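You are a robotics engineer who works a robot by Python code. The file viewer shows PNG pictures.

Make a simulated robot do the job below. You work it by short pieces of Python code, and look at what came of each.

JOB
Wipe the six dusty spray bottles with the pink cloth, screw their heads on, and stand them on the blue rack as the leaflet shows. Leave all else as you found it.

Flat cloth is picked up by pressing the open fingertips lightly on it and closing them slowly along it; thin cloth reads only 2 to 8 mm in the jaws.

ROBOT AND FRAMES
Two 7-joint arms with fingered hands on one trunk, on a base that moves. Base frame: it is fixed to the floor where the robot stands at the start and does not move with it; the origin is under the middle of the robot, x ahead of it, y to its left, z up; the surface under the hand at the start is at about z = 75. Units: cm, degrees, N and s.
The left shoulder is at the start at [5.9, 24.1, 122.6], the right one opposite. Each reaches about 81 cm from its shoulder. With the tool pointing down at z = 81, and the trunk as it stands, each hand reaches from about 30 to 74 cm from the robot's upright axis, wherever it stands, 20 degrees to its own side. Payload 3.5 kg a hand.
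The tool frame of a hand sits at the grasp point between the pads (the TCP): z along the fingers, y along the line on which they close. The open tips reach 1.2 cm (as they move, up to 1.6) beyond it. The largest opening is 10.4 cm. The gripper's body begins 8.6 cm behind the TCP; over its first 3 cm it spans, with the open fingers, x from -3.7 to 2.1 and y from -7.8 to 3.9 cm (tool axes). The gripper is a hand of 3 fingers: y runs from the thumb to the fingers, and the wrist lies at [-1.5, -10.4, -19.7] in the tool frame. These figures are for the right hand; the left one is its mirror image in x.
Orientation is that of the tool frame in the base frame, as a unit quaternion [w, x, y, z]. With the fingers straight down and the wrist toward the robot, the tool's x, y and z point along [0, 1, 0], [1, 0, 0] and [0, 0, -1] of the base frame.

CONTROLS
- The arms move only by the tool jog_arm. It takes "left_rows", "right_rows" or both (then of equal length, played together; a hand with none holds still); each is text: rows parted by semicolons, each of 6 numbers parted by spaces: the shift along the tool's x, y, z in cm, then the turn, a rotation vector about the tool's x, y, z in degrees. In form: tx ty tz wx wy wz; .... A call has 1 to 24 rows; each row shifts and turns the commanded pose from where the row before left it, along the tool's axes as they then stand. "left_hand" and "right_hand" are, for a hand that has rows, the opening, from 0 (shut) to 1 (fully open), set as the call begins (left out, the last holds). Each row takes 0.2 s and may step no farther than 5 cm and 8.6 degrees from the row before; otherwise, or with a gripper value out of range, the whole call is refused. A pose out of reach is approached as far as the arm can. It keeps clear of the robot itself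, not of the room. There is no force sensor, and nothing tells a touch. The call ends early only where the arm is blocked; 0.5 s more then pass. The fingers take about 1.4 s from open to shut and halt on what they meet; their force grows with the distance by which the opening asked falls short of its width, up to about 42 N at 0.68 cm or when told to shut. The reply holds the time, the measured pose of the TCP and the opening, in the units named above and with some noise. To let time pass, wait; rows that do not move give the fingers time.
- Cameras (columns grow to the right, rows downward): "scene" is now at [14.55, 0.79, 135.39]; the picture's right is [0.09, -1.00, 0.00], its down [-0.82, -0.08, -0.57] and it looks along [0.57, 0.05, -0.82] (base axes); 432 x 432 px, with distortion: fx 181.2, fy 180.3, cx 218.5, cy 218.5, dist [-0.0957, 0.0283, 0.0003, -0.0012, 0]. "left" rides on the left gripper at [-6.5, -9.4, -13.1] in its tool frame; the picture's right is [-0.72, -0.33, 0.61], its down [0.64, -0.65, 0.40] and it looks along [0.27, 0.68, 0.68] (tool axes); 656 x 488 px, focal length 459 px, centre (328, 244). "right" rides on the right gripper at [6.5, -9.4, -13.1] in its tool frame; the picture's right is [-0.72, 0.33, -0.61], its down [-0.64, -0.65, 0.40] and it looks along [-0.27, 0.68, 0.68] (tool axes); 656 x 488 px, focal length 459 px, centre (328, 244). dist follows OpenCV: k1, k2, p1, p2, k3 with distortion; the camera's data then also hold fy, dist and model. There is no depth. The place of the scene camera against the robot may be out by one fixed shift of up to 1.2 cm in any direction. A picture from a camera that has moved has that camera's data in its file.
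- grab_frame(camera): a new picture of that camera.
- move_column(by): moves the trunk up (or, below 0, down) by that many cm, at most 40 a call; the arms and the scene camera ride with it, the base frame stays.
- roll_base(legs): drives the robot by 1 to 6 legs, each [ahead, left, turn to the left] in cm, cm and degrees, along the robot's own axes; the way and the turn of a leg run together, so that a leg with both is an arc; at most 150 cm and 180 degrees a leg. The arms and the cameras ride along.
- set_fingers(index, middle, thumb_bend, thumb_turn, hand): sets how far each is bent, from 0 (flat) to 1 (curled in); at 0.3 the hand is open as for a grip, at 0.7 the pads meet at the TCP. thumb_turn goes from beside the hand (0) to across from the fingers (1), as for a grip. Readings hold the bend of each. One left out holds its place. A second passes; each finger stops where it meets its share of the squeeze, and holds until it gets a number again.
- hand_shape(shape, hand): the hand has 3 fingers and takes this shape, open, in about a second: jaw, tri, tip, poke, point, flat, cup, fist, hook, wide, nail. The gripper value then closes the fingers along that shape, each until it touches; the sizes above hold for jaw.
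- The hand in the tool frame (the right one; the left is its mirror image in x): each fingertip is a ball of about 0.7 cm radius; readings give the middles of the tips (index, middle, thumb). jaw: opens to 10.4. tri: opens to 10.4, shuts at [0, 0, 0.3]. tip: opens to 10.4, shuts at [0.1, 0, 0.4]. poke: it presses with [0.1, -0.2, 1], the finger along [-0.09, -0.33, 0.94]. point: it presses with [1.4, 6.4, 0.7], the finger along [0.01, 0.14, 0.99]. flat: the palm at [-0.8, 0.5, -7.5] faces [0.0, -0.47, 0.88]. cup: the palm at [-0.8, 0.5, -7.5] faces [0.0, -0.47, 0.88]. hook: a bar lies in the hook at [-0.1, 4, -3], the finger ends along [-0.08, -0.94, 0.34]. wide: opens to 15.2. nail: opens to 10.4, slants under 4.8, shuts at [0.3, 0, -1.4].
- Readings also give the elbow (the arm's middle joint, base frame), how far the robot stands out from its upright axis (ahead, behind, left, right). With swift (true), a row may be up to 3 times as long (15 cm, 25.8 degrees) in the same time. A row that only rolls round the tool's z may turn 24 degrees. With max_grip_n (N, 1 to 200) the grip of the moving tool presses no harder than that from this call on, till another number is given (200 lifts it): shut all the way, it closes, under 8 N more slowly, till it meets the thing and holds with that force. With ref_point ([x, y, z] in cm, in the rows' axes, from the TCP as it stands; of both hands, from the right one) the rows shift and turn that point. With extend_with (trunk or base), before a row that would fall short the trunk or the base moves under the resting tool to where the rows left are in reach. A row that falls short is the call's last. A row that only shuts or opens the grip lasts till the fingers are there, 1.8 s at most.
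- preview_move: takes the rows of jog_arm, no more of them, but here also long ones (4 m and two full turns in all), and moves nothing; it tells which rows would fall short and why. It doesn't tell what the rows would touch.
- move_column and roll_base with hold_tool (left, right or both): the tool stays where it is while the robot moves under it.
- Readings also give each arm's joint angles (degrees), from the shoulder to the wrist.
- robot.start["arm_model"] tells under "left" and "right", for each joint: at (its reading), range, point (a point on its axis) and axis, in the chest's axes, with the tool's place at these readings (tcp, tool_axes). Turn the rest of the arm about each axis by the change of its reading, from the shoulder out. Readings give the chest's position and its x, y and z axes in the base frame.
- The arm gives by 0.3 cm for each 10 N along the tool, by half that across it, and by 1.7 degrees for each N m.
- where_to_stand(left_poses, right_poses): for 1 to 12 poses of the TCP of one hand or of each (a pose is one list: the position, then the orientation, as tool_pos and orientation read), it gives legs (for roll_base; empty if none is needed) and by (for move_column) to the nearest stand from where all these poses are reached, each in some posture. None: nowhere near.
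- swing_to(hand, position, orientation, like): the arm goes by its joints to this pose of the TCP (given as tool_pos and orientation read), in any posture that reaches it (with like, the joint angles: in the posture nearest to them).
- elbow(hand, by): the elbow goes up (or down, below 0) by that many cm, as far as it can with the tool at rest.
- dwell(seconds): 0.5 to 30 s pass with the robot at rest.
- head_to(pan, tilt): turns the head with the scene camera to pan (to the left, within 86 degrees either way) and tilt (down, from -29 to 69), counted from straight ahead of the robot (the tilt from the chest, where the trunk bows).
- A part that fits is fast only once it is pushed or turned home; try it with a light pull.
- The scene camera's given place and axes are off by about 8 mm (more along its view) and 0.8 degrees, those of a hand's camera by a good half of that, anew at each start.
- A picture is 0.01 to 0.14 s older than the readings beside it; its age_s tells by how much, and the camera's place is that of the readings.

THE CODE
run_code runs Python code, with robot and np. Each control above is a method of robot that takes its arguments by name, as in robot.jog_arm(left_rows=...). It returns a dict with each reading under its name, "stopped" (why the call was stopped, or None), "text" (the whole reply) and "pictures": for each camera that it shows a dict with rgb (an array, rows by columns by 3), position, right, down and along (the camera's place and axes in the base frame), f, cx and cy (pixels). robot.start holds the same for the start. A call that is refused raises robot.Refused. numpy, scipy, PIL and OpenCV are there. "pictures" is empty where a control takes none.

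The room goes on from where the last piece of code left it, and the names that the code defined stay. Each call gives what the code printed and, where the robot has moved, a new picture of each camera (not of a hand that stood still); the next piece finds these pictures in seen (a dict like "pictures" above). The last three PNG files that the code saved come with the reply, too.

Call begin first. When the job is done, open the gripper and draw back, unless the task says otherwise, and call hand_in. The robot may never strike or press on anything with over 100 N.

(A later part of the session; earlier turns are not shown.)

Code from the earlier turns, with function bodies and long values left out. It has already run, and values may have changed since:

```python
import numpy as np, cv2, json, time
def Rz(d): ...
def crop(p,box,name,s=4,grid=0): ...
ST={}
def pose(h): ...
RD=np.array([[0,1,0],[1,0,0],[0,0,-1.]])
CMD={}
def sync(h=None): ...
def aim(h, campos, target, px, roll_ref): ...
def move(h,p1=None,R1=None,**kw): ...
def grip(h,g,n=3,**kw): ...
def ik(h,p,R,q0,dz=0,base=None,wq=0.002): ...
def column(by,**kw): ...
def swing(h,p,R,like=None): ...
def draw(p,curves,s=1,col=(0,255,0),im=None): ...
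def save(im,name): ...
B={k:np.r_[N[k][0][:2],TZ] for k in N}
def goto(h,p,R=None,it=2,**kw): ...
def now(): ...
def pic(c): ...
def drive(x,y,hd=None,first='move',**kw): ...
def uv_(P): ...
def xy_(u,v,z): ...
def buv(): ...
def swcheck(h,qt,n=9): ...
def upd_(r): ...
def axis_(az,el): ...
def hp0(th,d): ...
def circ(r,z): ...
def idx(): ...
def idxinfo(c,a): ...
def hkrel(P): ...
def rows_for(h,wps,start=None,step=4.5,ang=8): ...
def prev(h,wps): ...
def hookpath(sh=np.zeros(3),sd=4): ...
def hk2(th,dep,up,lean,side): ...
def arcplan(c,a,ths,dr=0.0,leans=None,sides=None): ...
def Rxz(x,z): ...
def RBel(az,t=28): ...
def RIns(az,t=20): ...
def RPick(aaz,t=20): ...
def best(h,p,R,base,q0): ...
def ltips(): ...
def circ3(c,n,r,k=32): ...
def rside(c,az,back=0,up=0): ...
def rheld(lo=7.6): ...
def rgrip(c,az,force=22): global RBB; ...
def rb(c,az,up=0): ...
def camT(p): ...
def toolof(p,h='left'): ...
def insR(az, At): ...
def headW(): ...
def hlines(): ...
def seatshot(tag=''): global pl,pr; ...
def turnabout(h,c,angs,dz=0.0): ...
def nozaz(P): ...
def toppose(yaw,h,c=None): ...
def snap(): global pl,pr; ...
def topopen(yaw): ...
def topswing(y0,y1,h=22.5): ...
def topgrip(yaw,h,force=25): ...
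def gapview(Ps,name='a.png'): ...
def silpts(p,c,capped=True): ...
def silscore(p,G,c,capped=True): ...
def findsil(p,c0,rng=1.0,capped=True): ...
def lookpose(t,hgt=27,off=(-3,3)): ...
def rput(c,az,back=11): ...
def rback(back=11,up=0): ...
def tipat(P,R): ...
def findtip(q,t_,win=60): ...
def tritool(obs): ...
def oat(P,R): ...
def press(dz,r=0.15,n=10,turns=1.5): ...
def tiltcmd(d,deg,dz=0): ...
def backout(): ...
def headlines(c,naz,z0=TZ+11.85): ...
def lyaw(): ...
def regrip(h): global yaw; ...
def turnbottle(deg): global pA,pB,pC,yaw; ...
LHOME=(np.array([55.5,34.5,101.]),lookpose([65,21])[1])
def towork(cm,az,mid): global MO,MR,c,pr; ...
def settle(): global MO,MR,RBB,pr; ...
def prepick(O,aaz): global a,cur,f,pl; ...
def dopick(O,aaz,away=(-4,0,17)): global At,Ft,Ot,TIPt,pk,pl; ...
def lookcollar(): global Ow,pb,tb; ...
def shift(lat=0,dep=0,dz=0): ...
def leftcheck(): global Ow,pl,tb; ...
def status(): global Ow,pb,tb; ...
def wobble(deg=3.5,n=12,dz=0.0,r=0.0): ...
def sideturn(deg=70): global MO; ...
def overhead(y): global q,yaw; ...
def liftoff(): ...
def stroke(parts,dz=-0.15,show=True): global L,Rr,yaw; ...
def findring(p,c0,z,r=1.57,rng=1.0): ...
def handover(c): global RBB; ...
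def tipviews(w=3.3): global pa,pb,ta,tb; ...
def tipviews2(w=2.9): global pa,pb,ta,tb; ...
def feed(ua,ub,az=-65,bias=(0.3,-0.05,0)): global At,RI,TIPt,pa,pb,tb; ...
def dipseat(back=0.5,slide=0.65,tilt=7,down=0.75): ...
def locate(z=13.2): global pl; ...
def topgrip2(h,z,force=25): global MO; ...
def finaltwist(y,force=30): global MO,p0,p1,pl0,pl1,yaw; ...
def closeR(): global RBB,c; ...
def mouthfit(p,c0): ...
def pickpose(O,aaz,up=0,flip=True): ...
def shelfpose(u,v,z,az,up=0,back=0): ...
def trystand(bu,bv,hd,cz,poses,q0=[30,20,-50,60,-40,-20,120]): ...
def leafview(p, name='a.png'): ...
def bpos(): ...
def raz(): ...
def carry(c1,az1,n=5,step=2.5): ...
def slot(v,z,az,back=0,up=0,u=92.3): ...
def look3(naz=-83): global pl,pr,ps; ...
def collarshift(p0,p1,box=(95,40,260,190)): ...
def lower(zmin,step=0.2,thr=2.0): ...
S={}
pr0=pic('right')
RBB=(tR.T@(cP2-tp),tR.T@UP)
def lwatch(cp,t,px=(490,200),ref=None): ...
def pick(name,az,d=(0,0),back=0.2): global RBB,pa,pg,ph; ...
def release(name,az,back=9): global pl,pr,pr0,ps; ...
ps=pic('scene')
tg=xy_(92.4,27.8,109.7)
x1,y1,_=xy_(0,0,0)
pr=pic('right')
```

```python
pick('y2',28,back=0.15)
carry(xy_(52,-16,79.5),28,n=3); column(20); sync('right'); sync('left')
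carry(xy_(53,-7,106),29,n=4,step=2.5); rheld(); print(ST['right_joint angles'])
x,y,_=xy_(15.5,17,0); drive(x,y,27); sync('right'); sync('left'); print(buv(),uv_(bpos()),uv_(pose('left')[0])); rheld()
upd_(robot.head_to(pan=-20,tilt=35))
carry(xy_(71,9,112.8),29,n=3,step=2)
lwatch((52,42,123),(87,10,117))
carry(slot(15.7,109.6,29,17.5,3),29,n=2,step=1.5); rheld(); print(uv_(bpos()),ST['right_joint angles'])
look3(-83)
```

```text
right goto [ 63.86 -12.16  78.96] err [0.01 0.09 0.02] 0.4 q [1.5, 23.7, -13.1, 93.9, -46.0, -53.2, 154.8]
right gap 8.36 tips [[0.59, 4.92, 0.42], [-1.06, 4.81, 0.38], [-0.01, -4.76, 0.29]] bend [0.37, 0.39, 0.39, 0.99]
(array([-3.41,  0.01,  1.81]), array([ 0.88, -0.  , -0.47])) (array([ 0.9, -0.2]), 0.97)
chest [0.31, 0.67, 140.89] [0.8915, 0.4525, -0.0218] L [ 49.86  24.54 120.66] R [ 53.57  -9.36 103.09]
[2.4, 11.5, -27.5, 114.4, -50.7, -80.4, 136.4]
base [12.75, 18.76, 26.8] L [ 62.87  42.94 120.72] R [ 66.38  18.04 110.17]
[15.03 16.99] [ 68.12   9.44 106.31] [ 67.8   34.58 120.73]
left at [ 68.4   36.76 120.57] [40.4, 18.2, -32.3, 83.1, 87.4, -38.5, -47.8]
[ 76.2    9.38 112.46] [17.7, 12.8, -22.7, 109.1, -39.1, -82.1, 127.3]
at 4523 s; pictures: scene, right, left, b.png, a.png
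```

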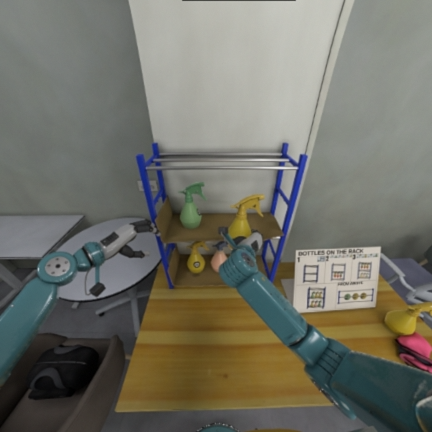

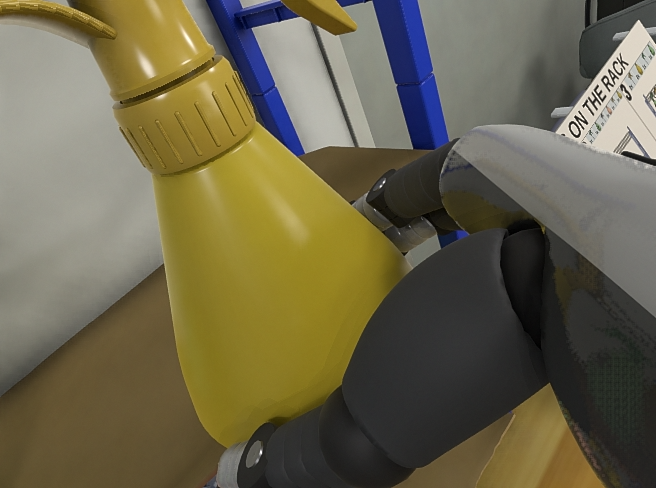

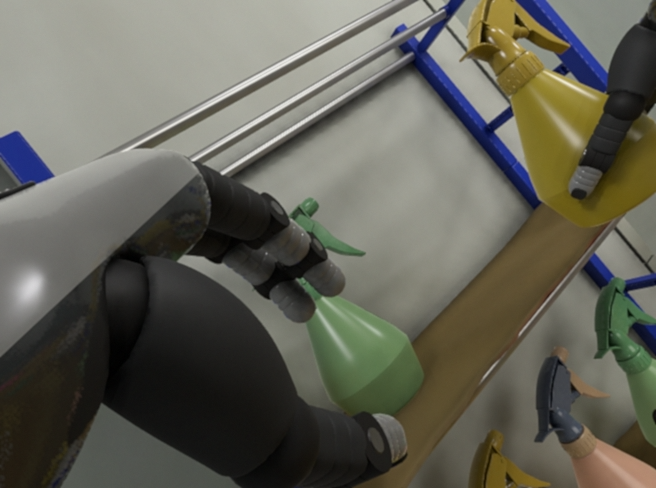

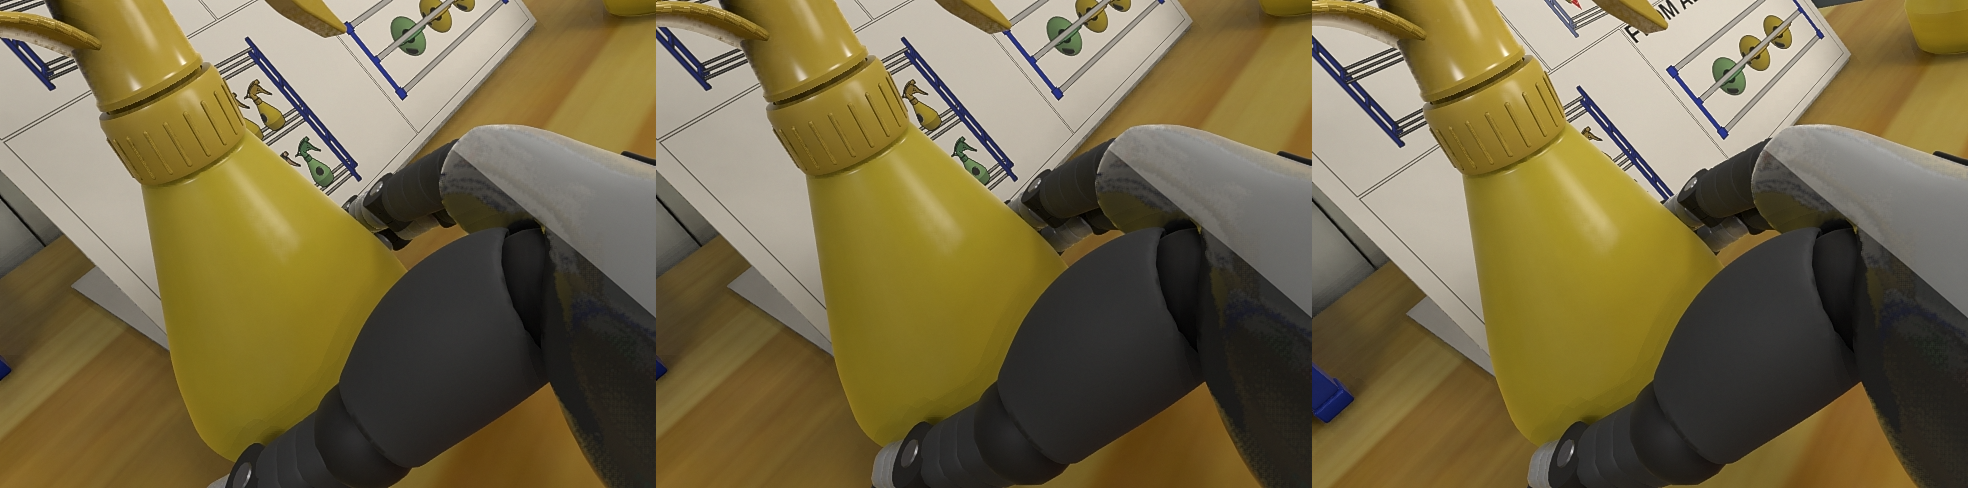

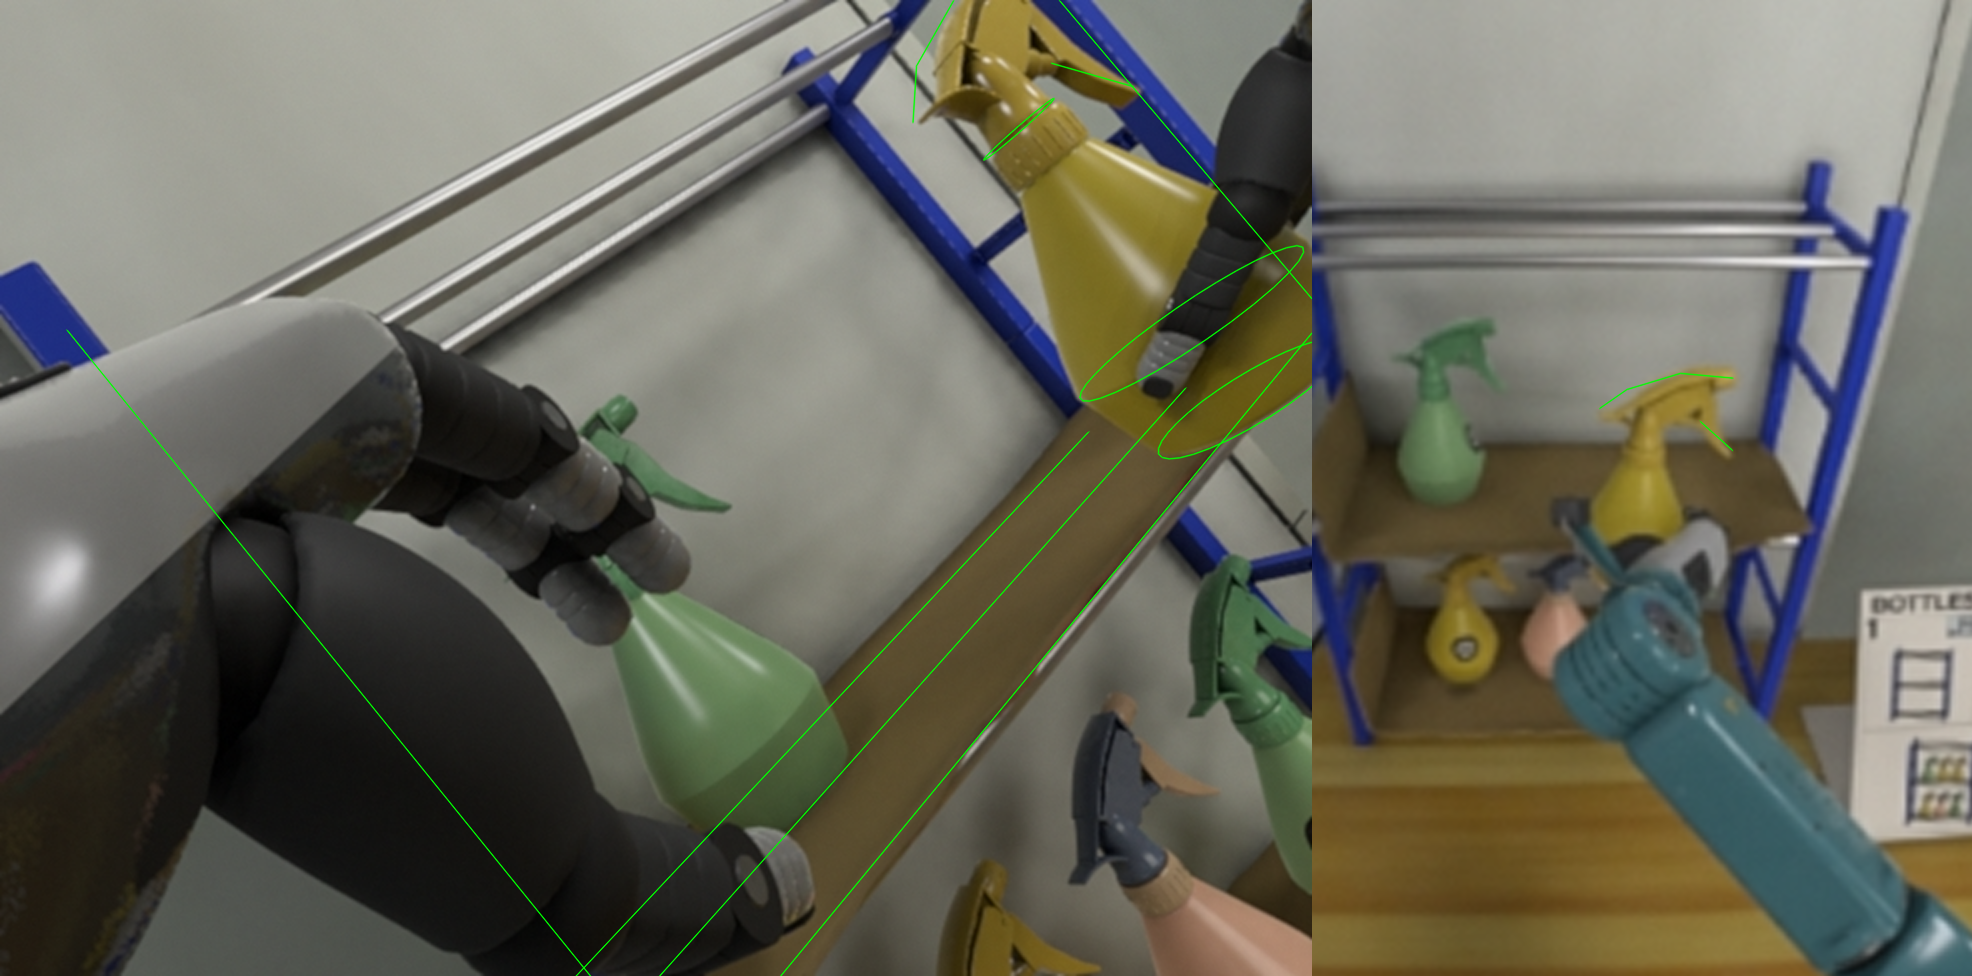

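```python
tg=xy_(92.4,15.6,109.6)
carry(tg-axis_(29,0)*6+[0,0,2.6],29,step=1.5); carry(tg+[0,0,1.8],29,n=3,step=1.2); sync('right')
goto('right',*rb(tg,29,1.0),it=1,step=0.6); sync('right')
lower(108.8,thr=4)
look3(-83)
```

```text
right goto [ 89.83  27.07 114.35] err [ 0.16 -0.16 -0.11] 0.3 q [50.8, 4.6, -29.4, 48.5, -38.0, -60.6, 145.6]
110.35 [ 92.41  15.47 110.4 ] [-0.  0.] 1.0 8.13
110.15 [ 92.6   15.51 110.13] [-4.1  4.6] 0.93 8.15
at 4532 s; pictures: scene, right, a.png
```

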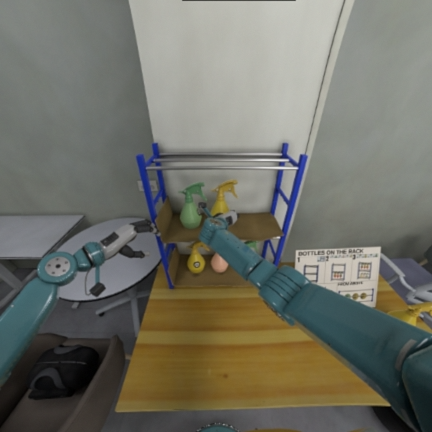

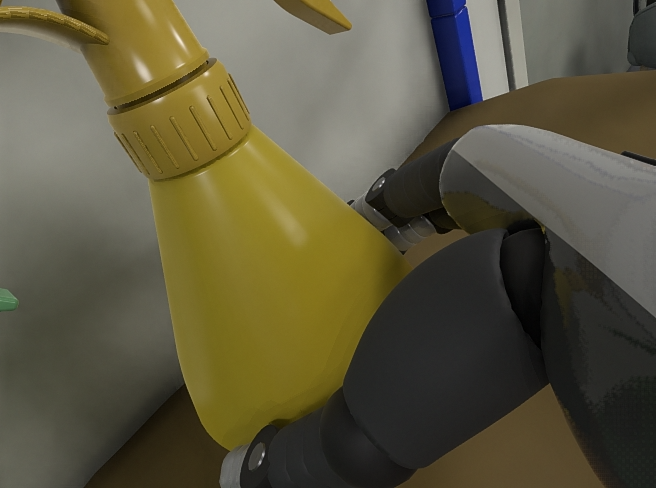

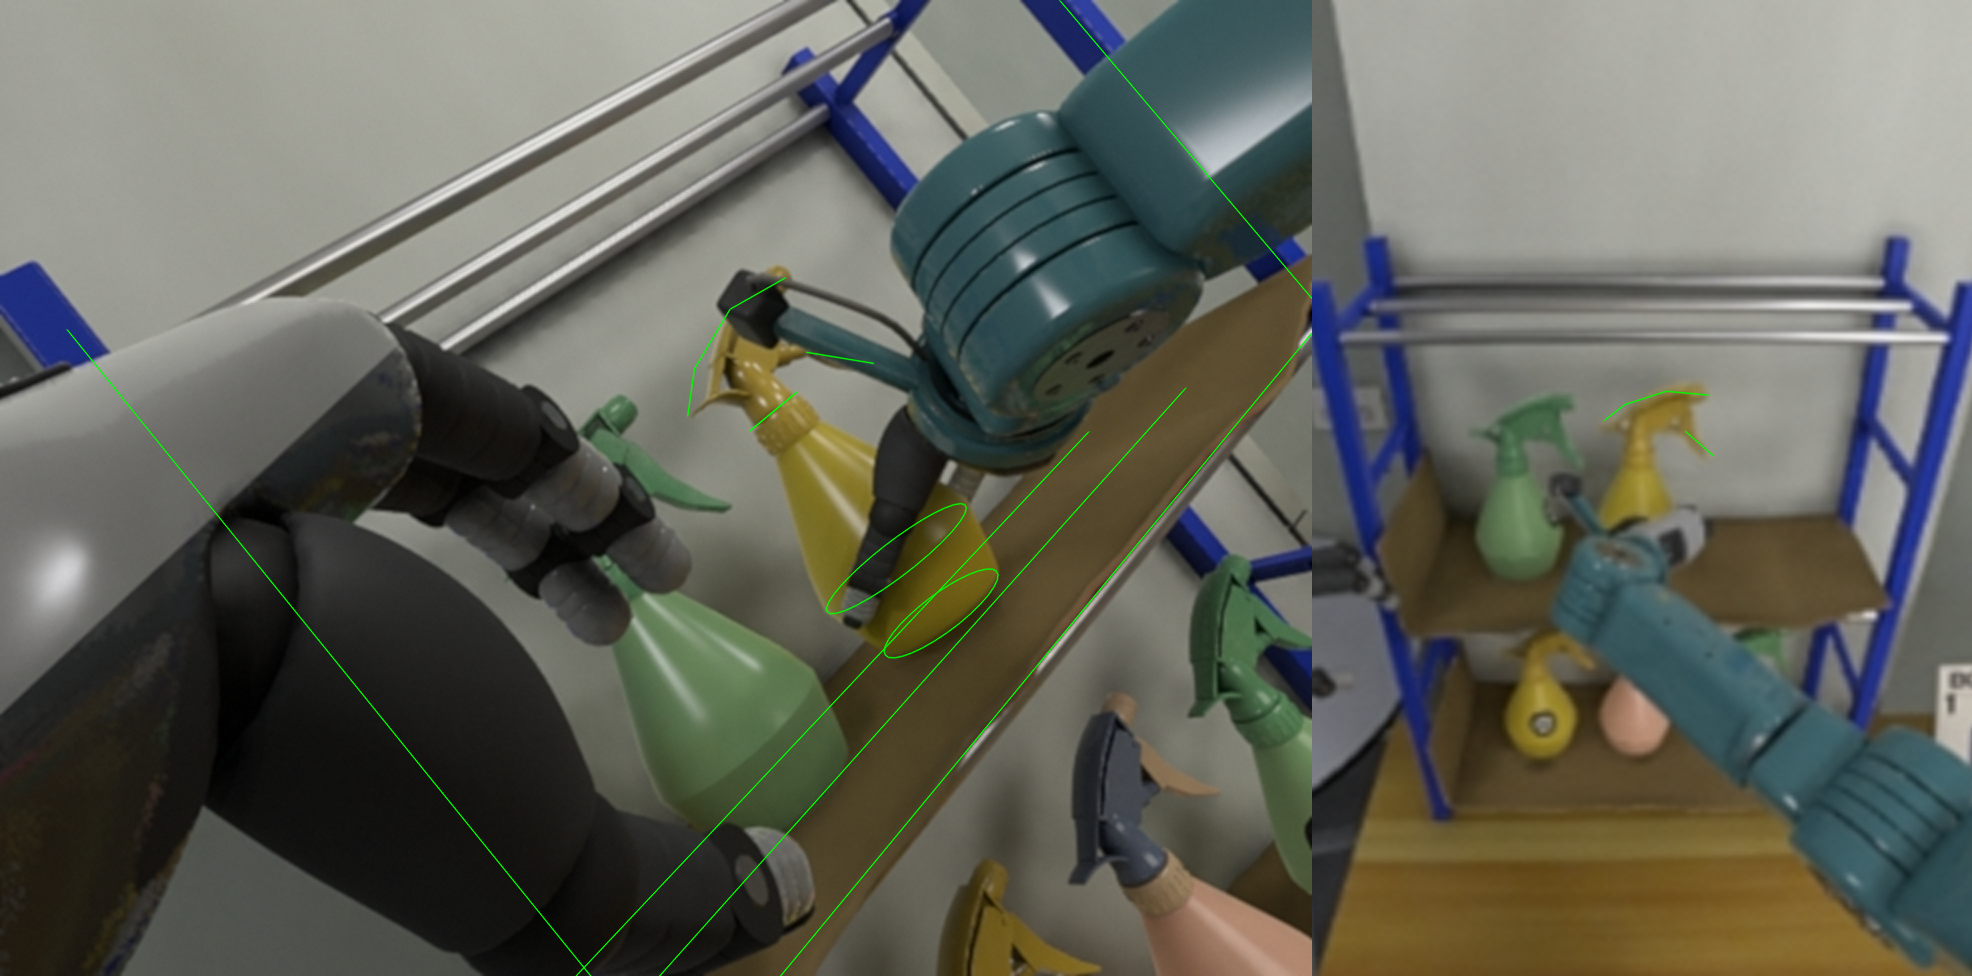

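```python
def lower(zmin,step=0.2,thr=4.0,zmax=200):
    p0=pic('right')
    for i in range(15):
        p,R=CMD['right']; zc=(p+R@RBB[0])[2]
        if zc-step<zmin-1e-6: break
        move('right',p-[0,0,step],R,quiet=True)
        p1=pic('right'); d,s=collarshift(p0,p1); print(round(zc-step,2),uv_(bpos()),d,s,ST['right_finger_gap'])
        if zc-step>zmax: p0=p1
        elif np.hypot(*d)>thr: break
lower(109.1,zmax=109.7)
pl=pic('left'); crop(pl,(390,220,530,350),'a.png',6)
```

```text
109.95 [ 92.59  15.44 109.89] [ 2.8 -3.9] 0.96 8.15
109.75 [ 92.5   15.44 109.78] [ 0.3 -0.5] 0.95 8.15
109.55 [ 92.52  15.44 109.57] [-0.1  0.1] 0.99 8.15
109.35 [ 92.41  15.44 109.35] [-1.4 -4.8] 0.93 8.12
at 4535 s; pictures: scene, right, a.png
```

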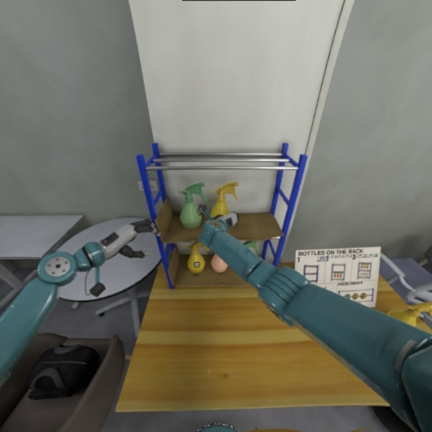

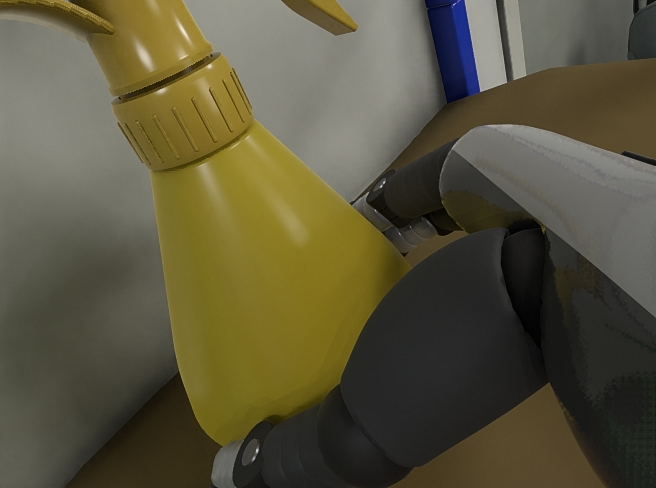

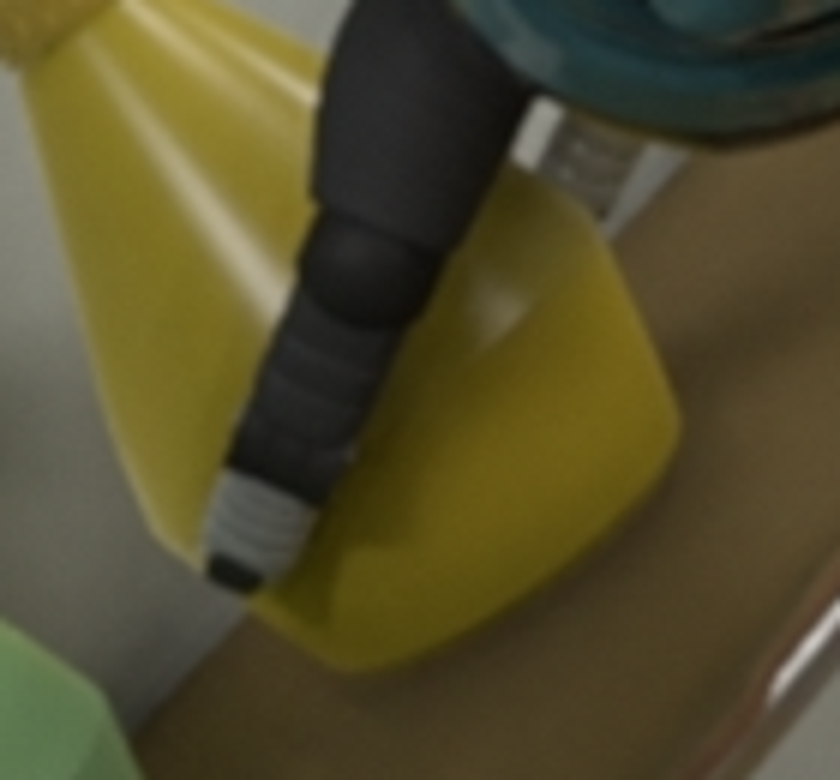

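```python
lower(109.15,step=0.15)
def release(name,az,back=9):
    global pl,pr,pr0,ps
    S[name]=bpos(); print(uv_(S[name]))
    grip('right',1.0,n=5)
    for i in range(3):
        T=np.array(ST['right_fingertips'])
        if T[0,1]-T[2,1]>11.5: break
        grip('right',1.0,n=3)
    sync('right'); pr0=pic('right')
    p,R=CMD['right']; move('right',p-R[:,2]*6,R,step=1.2,quiet=True)
    p,R=CMD['right']; move('right',p-axis_(az,0)*back,R,step=2,quiet=True)
    pl=pic('left'); pr=pic('right'); crop(pl,(280,60,600,420),'a.png',3); save(np.hstack([pr0['rgb'],pr['rgb']]),'b.png')
release('y2',25,11)
```

```text
109.2 [ 92.39  15.46 109.3 ] [-1.1  1.2] 0.97 8.12
[ 92.39  15.46 109.3 ]
right gap 10.34 tips [[0.57, 5.76, 0.32], [-1.11, 5.9, 0.38], [-0.01, -6.01, 0.07]] bend [0.3, 0.3, 0.3, 0.97]
at 4542 s; pictures: scene, right, a.png, b.png
```

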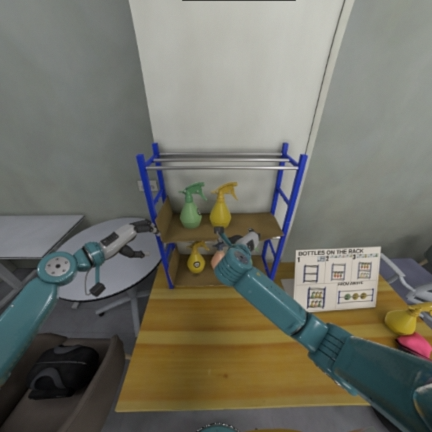

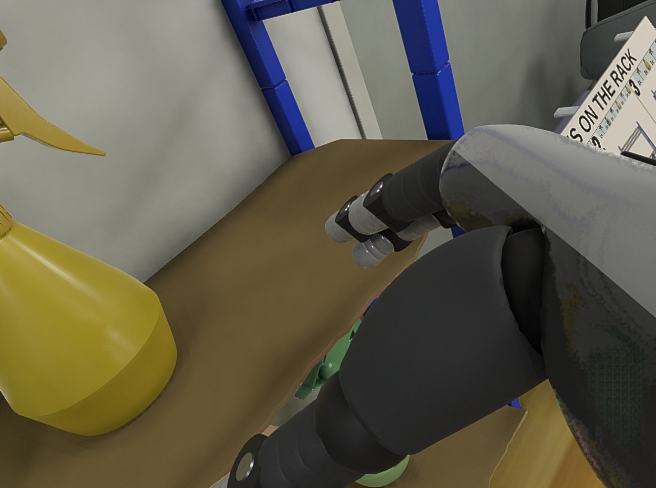

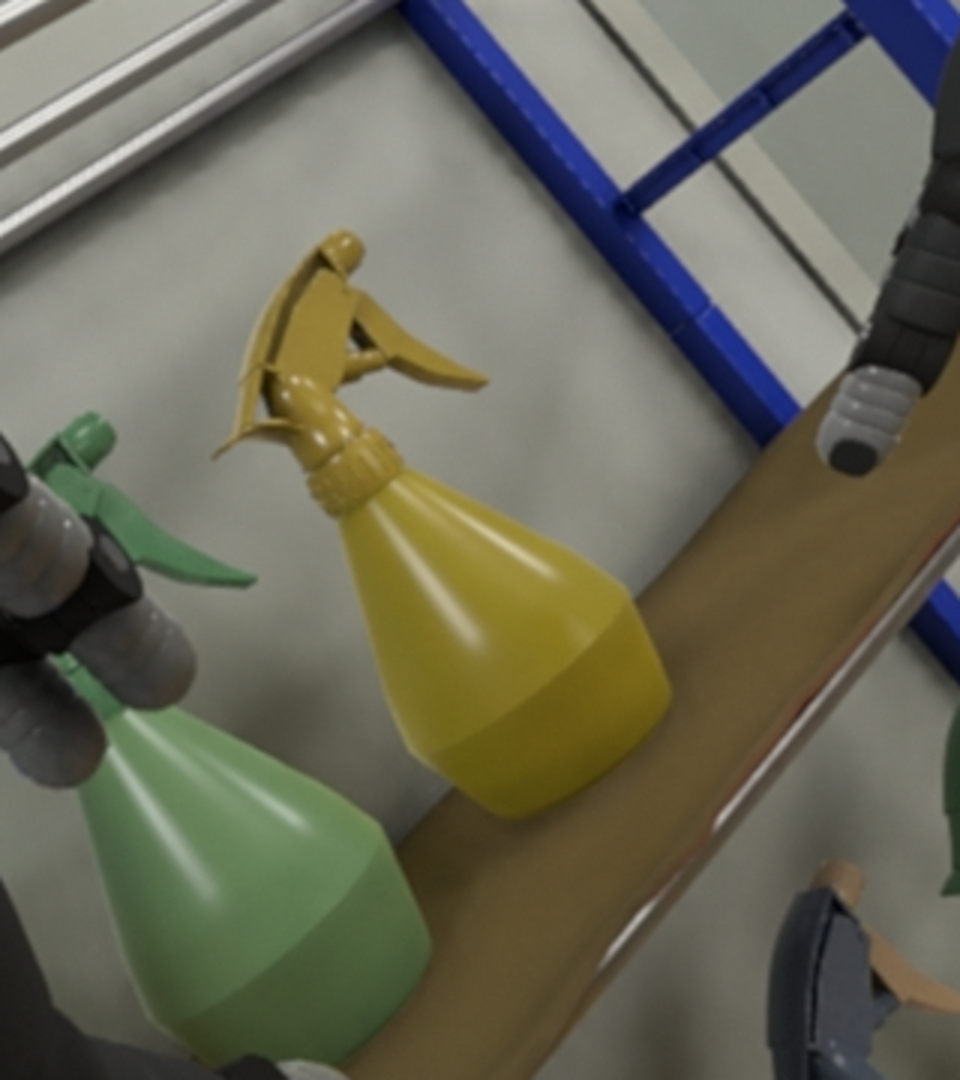

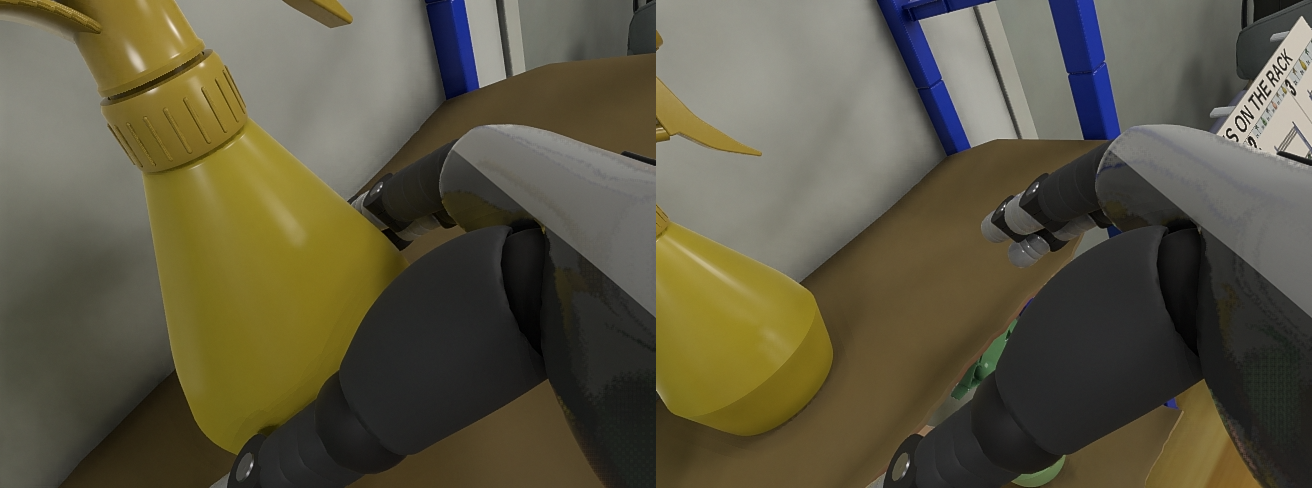

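```python
print(now())
move('right',xy_(70,6,113),RBel(28),step=3,quiet=True); move('right',xy_(63,2,108),RBel(28),step=3,quiet=True)
x1,y1,_=xy_(0,17,0); drive(x1,y1,27)
x1,y1,_=xy_(-1,-10,0); drive(x1,y1,7.3); sync('right'); sync('left'); print(buv(),uv_(pose('right')[0]),uv_(pose('left')[0]))
upd_(robot.head_to(pan=-25,tilt=50))
print(ST['right_joint angles'],pose('right')[1])
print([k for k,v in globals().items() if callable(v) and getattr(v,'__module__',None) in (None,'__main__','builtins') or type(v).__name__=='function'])
```

```text
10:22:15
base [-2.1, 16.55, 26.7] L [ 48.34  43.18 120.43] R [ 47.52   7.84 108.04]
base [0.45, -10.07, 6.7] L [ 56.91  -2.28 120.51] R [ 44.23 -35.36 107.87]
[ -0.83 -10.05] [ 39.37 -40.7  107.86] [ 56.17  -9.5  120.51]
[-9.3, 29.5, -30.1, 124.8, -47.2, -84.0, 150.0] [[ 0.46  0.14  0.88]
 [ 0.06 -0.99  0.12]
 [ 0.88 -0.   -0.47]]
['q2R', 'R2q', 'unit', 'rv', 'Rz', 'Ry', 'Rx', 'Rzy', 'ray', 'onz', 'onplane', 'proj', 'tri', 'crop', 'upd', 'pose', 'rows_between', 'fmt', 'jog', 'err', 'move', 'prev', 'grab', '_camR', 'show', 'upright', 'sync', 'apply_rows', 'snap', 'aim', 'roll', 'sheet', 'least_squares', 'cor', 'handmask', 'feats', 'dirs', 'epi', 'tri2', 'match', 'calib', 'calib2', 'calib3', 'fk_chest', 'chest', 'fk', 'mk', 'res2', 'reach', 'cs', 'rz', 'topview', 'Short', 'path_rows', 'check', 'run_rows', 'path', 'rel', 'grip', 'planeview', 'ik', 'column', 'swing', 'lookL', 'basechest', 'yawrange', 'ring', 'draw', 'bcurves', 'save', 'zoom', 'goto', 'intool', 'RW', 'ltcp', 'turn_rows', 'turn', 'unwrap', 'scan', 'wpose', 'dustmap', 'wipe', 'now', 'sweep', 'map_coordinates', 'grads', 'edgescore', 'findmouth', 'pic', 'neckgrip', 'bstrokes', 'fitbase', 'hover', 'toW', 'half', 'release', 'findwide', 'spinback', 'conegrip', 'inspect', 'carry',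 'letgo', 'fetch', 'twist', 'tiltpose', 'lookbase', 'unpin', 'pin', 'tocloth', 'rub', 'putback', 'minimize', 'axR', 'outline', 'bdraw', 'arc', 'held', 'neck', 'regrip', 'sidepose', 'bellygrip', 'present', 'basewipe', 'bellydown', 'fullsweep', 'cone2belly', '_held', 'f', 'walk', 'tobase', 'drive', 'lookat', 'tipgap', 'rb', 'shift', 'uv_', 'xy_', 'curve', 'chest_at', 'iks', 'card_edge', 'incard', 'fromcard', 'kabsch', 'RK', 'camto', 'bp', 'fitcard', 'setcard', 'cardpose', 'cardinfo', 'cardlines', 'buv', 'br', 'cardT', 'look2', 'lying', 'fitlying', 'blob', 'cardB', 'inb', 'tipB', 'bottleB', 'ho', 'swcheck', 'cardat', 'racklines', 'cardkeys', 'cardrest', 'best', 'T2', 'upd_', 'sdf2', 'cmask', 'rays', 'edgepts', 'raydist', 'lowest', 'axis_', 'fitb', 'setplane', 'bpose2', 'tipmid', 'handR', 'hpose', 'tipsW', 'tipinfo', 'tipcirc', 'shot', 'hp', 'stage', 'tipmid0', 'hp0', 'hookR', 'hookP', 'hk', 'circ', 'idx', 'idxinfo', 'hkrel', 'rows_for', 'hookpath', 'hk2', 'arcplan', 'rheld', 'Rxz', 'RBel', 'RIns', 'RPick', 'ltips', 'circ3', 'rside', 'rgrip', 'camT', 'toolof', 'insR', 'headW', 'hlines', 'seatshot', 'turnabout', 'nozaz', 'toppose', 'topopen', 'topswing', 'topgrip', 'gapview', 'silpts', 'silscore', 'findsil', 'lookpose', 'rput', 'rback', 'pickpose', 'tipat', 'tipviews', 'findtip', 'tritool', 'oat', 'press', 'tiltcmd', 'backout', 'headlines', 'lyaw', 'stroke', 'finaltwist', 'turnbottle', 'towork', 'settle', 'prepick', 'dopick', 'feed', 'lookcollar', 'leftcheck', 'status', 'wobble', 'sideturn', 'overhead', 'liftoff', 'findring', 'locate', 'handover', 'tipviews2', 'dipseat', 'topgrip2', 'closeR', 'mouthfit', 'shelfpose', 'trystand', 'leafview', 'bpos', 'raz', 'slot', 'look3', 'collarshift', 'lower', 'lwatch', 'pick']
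at 4552 s; pictures: scene, right, left
```

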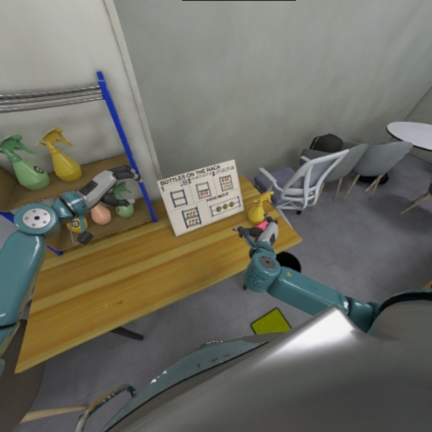

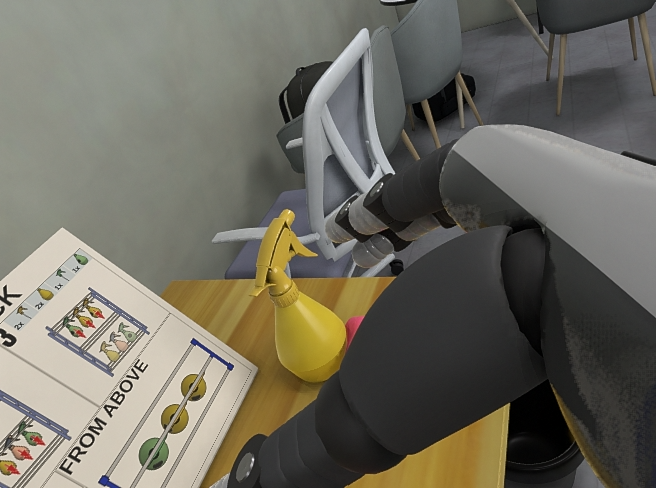

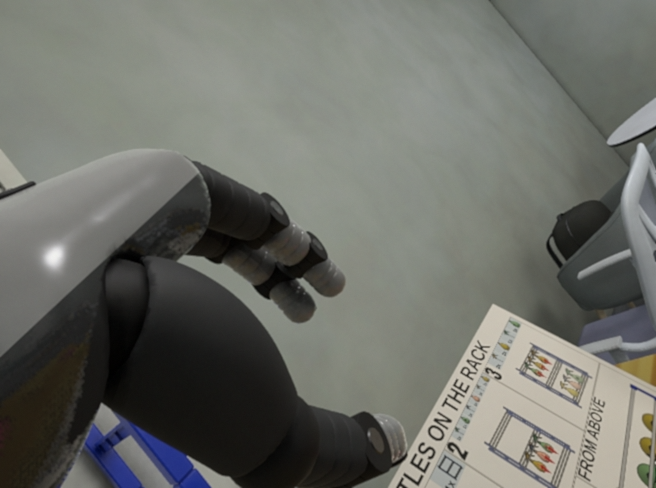

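```python
ql=np.array(ST['left_joint angles'])
pL=xy_(45,22,121); RL=LHOME[1]
q=ik('left',pL,RL,[70,35,-55,90,75,-80,20])[0]; print(q); swcheck('left',q)
swing('left',pL,RL,like=list(q))
column(-12); sync('right'); sync('left')
qr=np.array(ST['right_joint angles'])
for cp in [(40,-58,108),(48,-48,106),(40,-70,106)]:
  for yw in (-30,0,30,60,90):
    p,R=aim('right',xy_(*cp),xy_(50,-61,78),(210,160),Rz(7.3+yw)@RD)
    q,e,m=ik('right',p,R,qr); print(cp,yw,uv_(p),R[:,2].round(2),q.round(0),round(e,2),round(m))
```

```text
[ 86.32  58.4  -79.75  89.23  89.87 -85.23  28.88]
0.0 [ 57.   1. 121.] | 0.12 [ 55.   2. 120.] | 0.25 [ 54.   4. 120.] | 0.38 [ 53.   8. 119.] | 0.5 [ 52.  12. 119.] | 0.62 [ 51.  17. 119.] | 0.75 [ 49.  22. 119.] | 0.88 [ 48.  27. 120.] | 1.0 [ 45.  33. 121.] | 
left swung to [ 41.78  27.54 121.07] (array([-0.06,  0.  ,  0.07]), np.float64(0.2228799394307472)) [82.4, 58.1, -74.5, 89.6, 87.7, -87.1, 29.2]
chest [2.73, -9.76, 129.15] [0.9903, 0.1203, -0.0696] L [ 41.72  27.6  109.  ] R [ 44.17 -35.23  96.04]
(40, -58, 108) -30 [ 39.96 -64.74  91.97] [-0.38  0.17 -0.91] [-61. 117.  16.  76. 117. -33.  24.] 0.0 5
(40, -58, 108) 0 [ 42.62 -66.44  93.03] [-0.41 -0.14 -0.9 ] [-64. 142. -13.  69.   2.  25. 141.] 0.0 2
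(40, -58, 108) 30 [ 45.83 -66.7   94.13] [-0.3  -0.43 -0.85] [ 51.  60. -47.  66.  60. -72. -24.] 0.0 43
(40, -58, 108) 60 [ 48.99 -65.31  95.04] [-0.07 -0.65 -0.76] [ 56.  58. -53.  68.  57. -71. -45.] 0.0 44
(40, -58, 108) 90 [ 51.29 -62.32  95.51] [ 0.26 -0.72 -0.64] [100.  -6. 126.  77. -86. -39. 172.] 9.66 0
(48, -48, 106) -30 [ 43.03 -58.61  93.16] [-0.51 -0.02 -0.86] [ 62.  59. -69.  78.  55. -89.  57.] 0.0 26
(48, -48, 106) 0 [ 45.69 -60.64  94.29] [-0.6  -0.31 -0.74] [ 67.  50. -72.  64.  52. -89.  25.] 0.0 26
(48, -48, 106) 30 [ 49.44 -61.25  94.84] [-0.51 -0.63 -0.59] [ 70.  39. -70.  48.  45. -86. -10.] 0.0 29
(48, -48, 106) 60 [ 53.37 -59.86  94.47] [-0.23 -0.87 -0.44] [ 70.  29. -69.  37.  39. -82. -42.] 0.0 33
(48, -48, 106) 90 [ 55.97 -56.52  93.11] [ 0.17 -0.91 -0.37] [ 64. -17.  69.  50. -88. -60. 172.] 27.33 0
(40, -70, 106) -30 [ 41.2  -70.82  88.68] [-0.45  0.39 -0.8 ] [-66. 117.  39.  31. 164. -65. -38.] 26.5 0
(40, -70, 106) 0 [ 44.21 -72.27  89.29] [-0.42  0.09 -0.9 ] [-66. 129.   4.  20.  24.  69. 111.] 28.56 0
(40, -70, 106) 30 [ 47.25 -72.29  90.36] [-0.26 -0.17 -0.95] [-66. 132.   6.  21.  21.  65.  90.] 26.8 0
(40, -70, 106) 60 [ 49.84 -71.01  91.7 ] [-0.02 -0.34 -0.94] [ 74.  41. -83.   2. -63.  70.  76.] 1.97 0
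(40, -70, 106) 90 [ 51.56 -68.6   93.09] [ 0.27 -0.41 -0.87] [ 87.  21. 119.  40. -82. -69. 172.] 13.38 0
at 4558 s; pictures: scene, right, left
```

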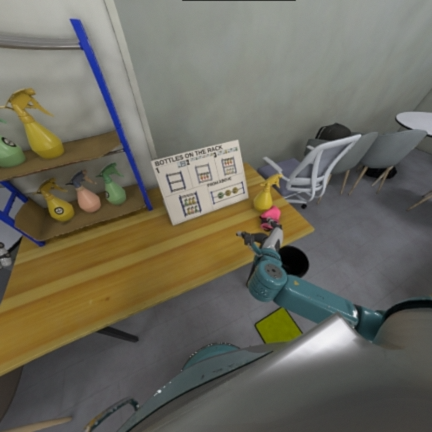

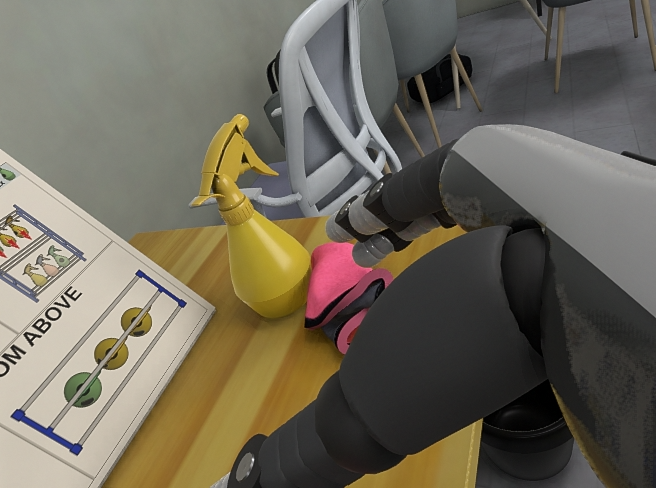

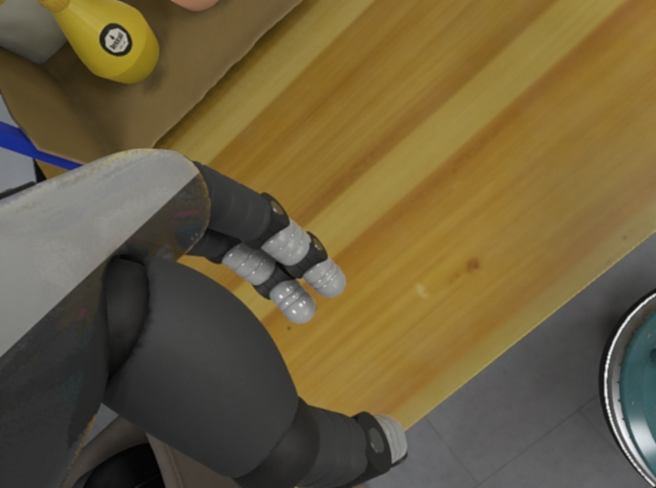

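```python
p,R=aim('right',xy_(36,-44,112),xy_(50,-61,78),(210,160),Rz(7.3+20)@RD)
q=ik('right',p,R,[55,58,-55,70,58,-78,0])[0]; print(uv_(p),q); swcheck('right',q)
```

```text
[ 39.84 -57.26 101.43] [ 68.85  72.25 -74.47 110.08  48.7  -90.4   31.96]
0.0 [ 40. -30.  96.] | 0.12 [ 43. -28.  95.] | 0.25 [ 45. -27.  94.] | 0.38 [ 46. -28.  93.] | 0.5 [ 47. -31.  93.] | 0.62 [ 46. -35.  94.] | 0.75 [ 45. -39.  96.] | 0.88 [ 44. -43.  99.] | 1.0 [ 41. -47. 101.] |
at 4558 s; pictures: none, as the robot has not moved
```

```python
swing('right',p,R,like=list(q)); pc1=pic('right')
p,R=aim('right',xy_(41,-58,109),xy_(50,-61,78),(210,160),Rz(7.3+30)@RD)
move('right',p,R,step=2.5,quiet=True); pc2=pic('right'); print(ST['right_joint angles'])
crop(pc1,(80,40,380,290),'a.png',4,20); crop(pc2,(60,20,380,310),'b.png',4,20)
```

```text
right swung to [ 46.74 -51.83 101.41] (array([-0.05, -0.1 , -0.02]), np.float64(0.20159081238761495)) [67.7, 72.5, -72.7, 110.7, 48.4, -91.2, 31.8]
[66.8, 61.5, -69.9, 62.3, 70.8, -69.4, -23.5]
at 4564 s; pictures: scene, right, a.png, b.png
```

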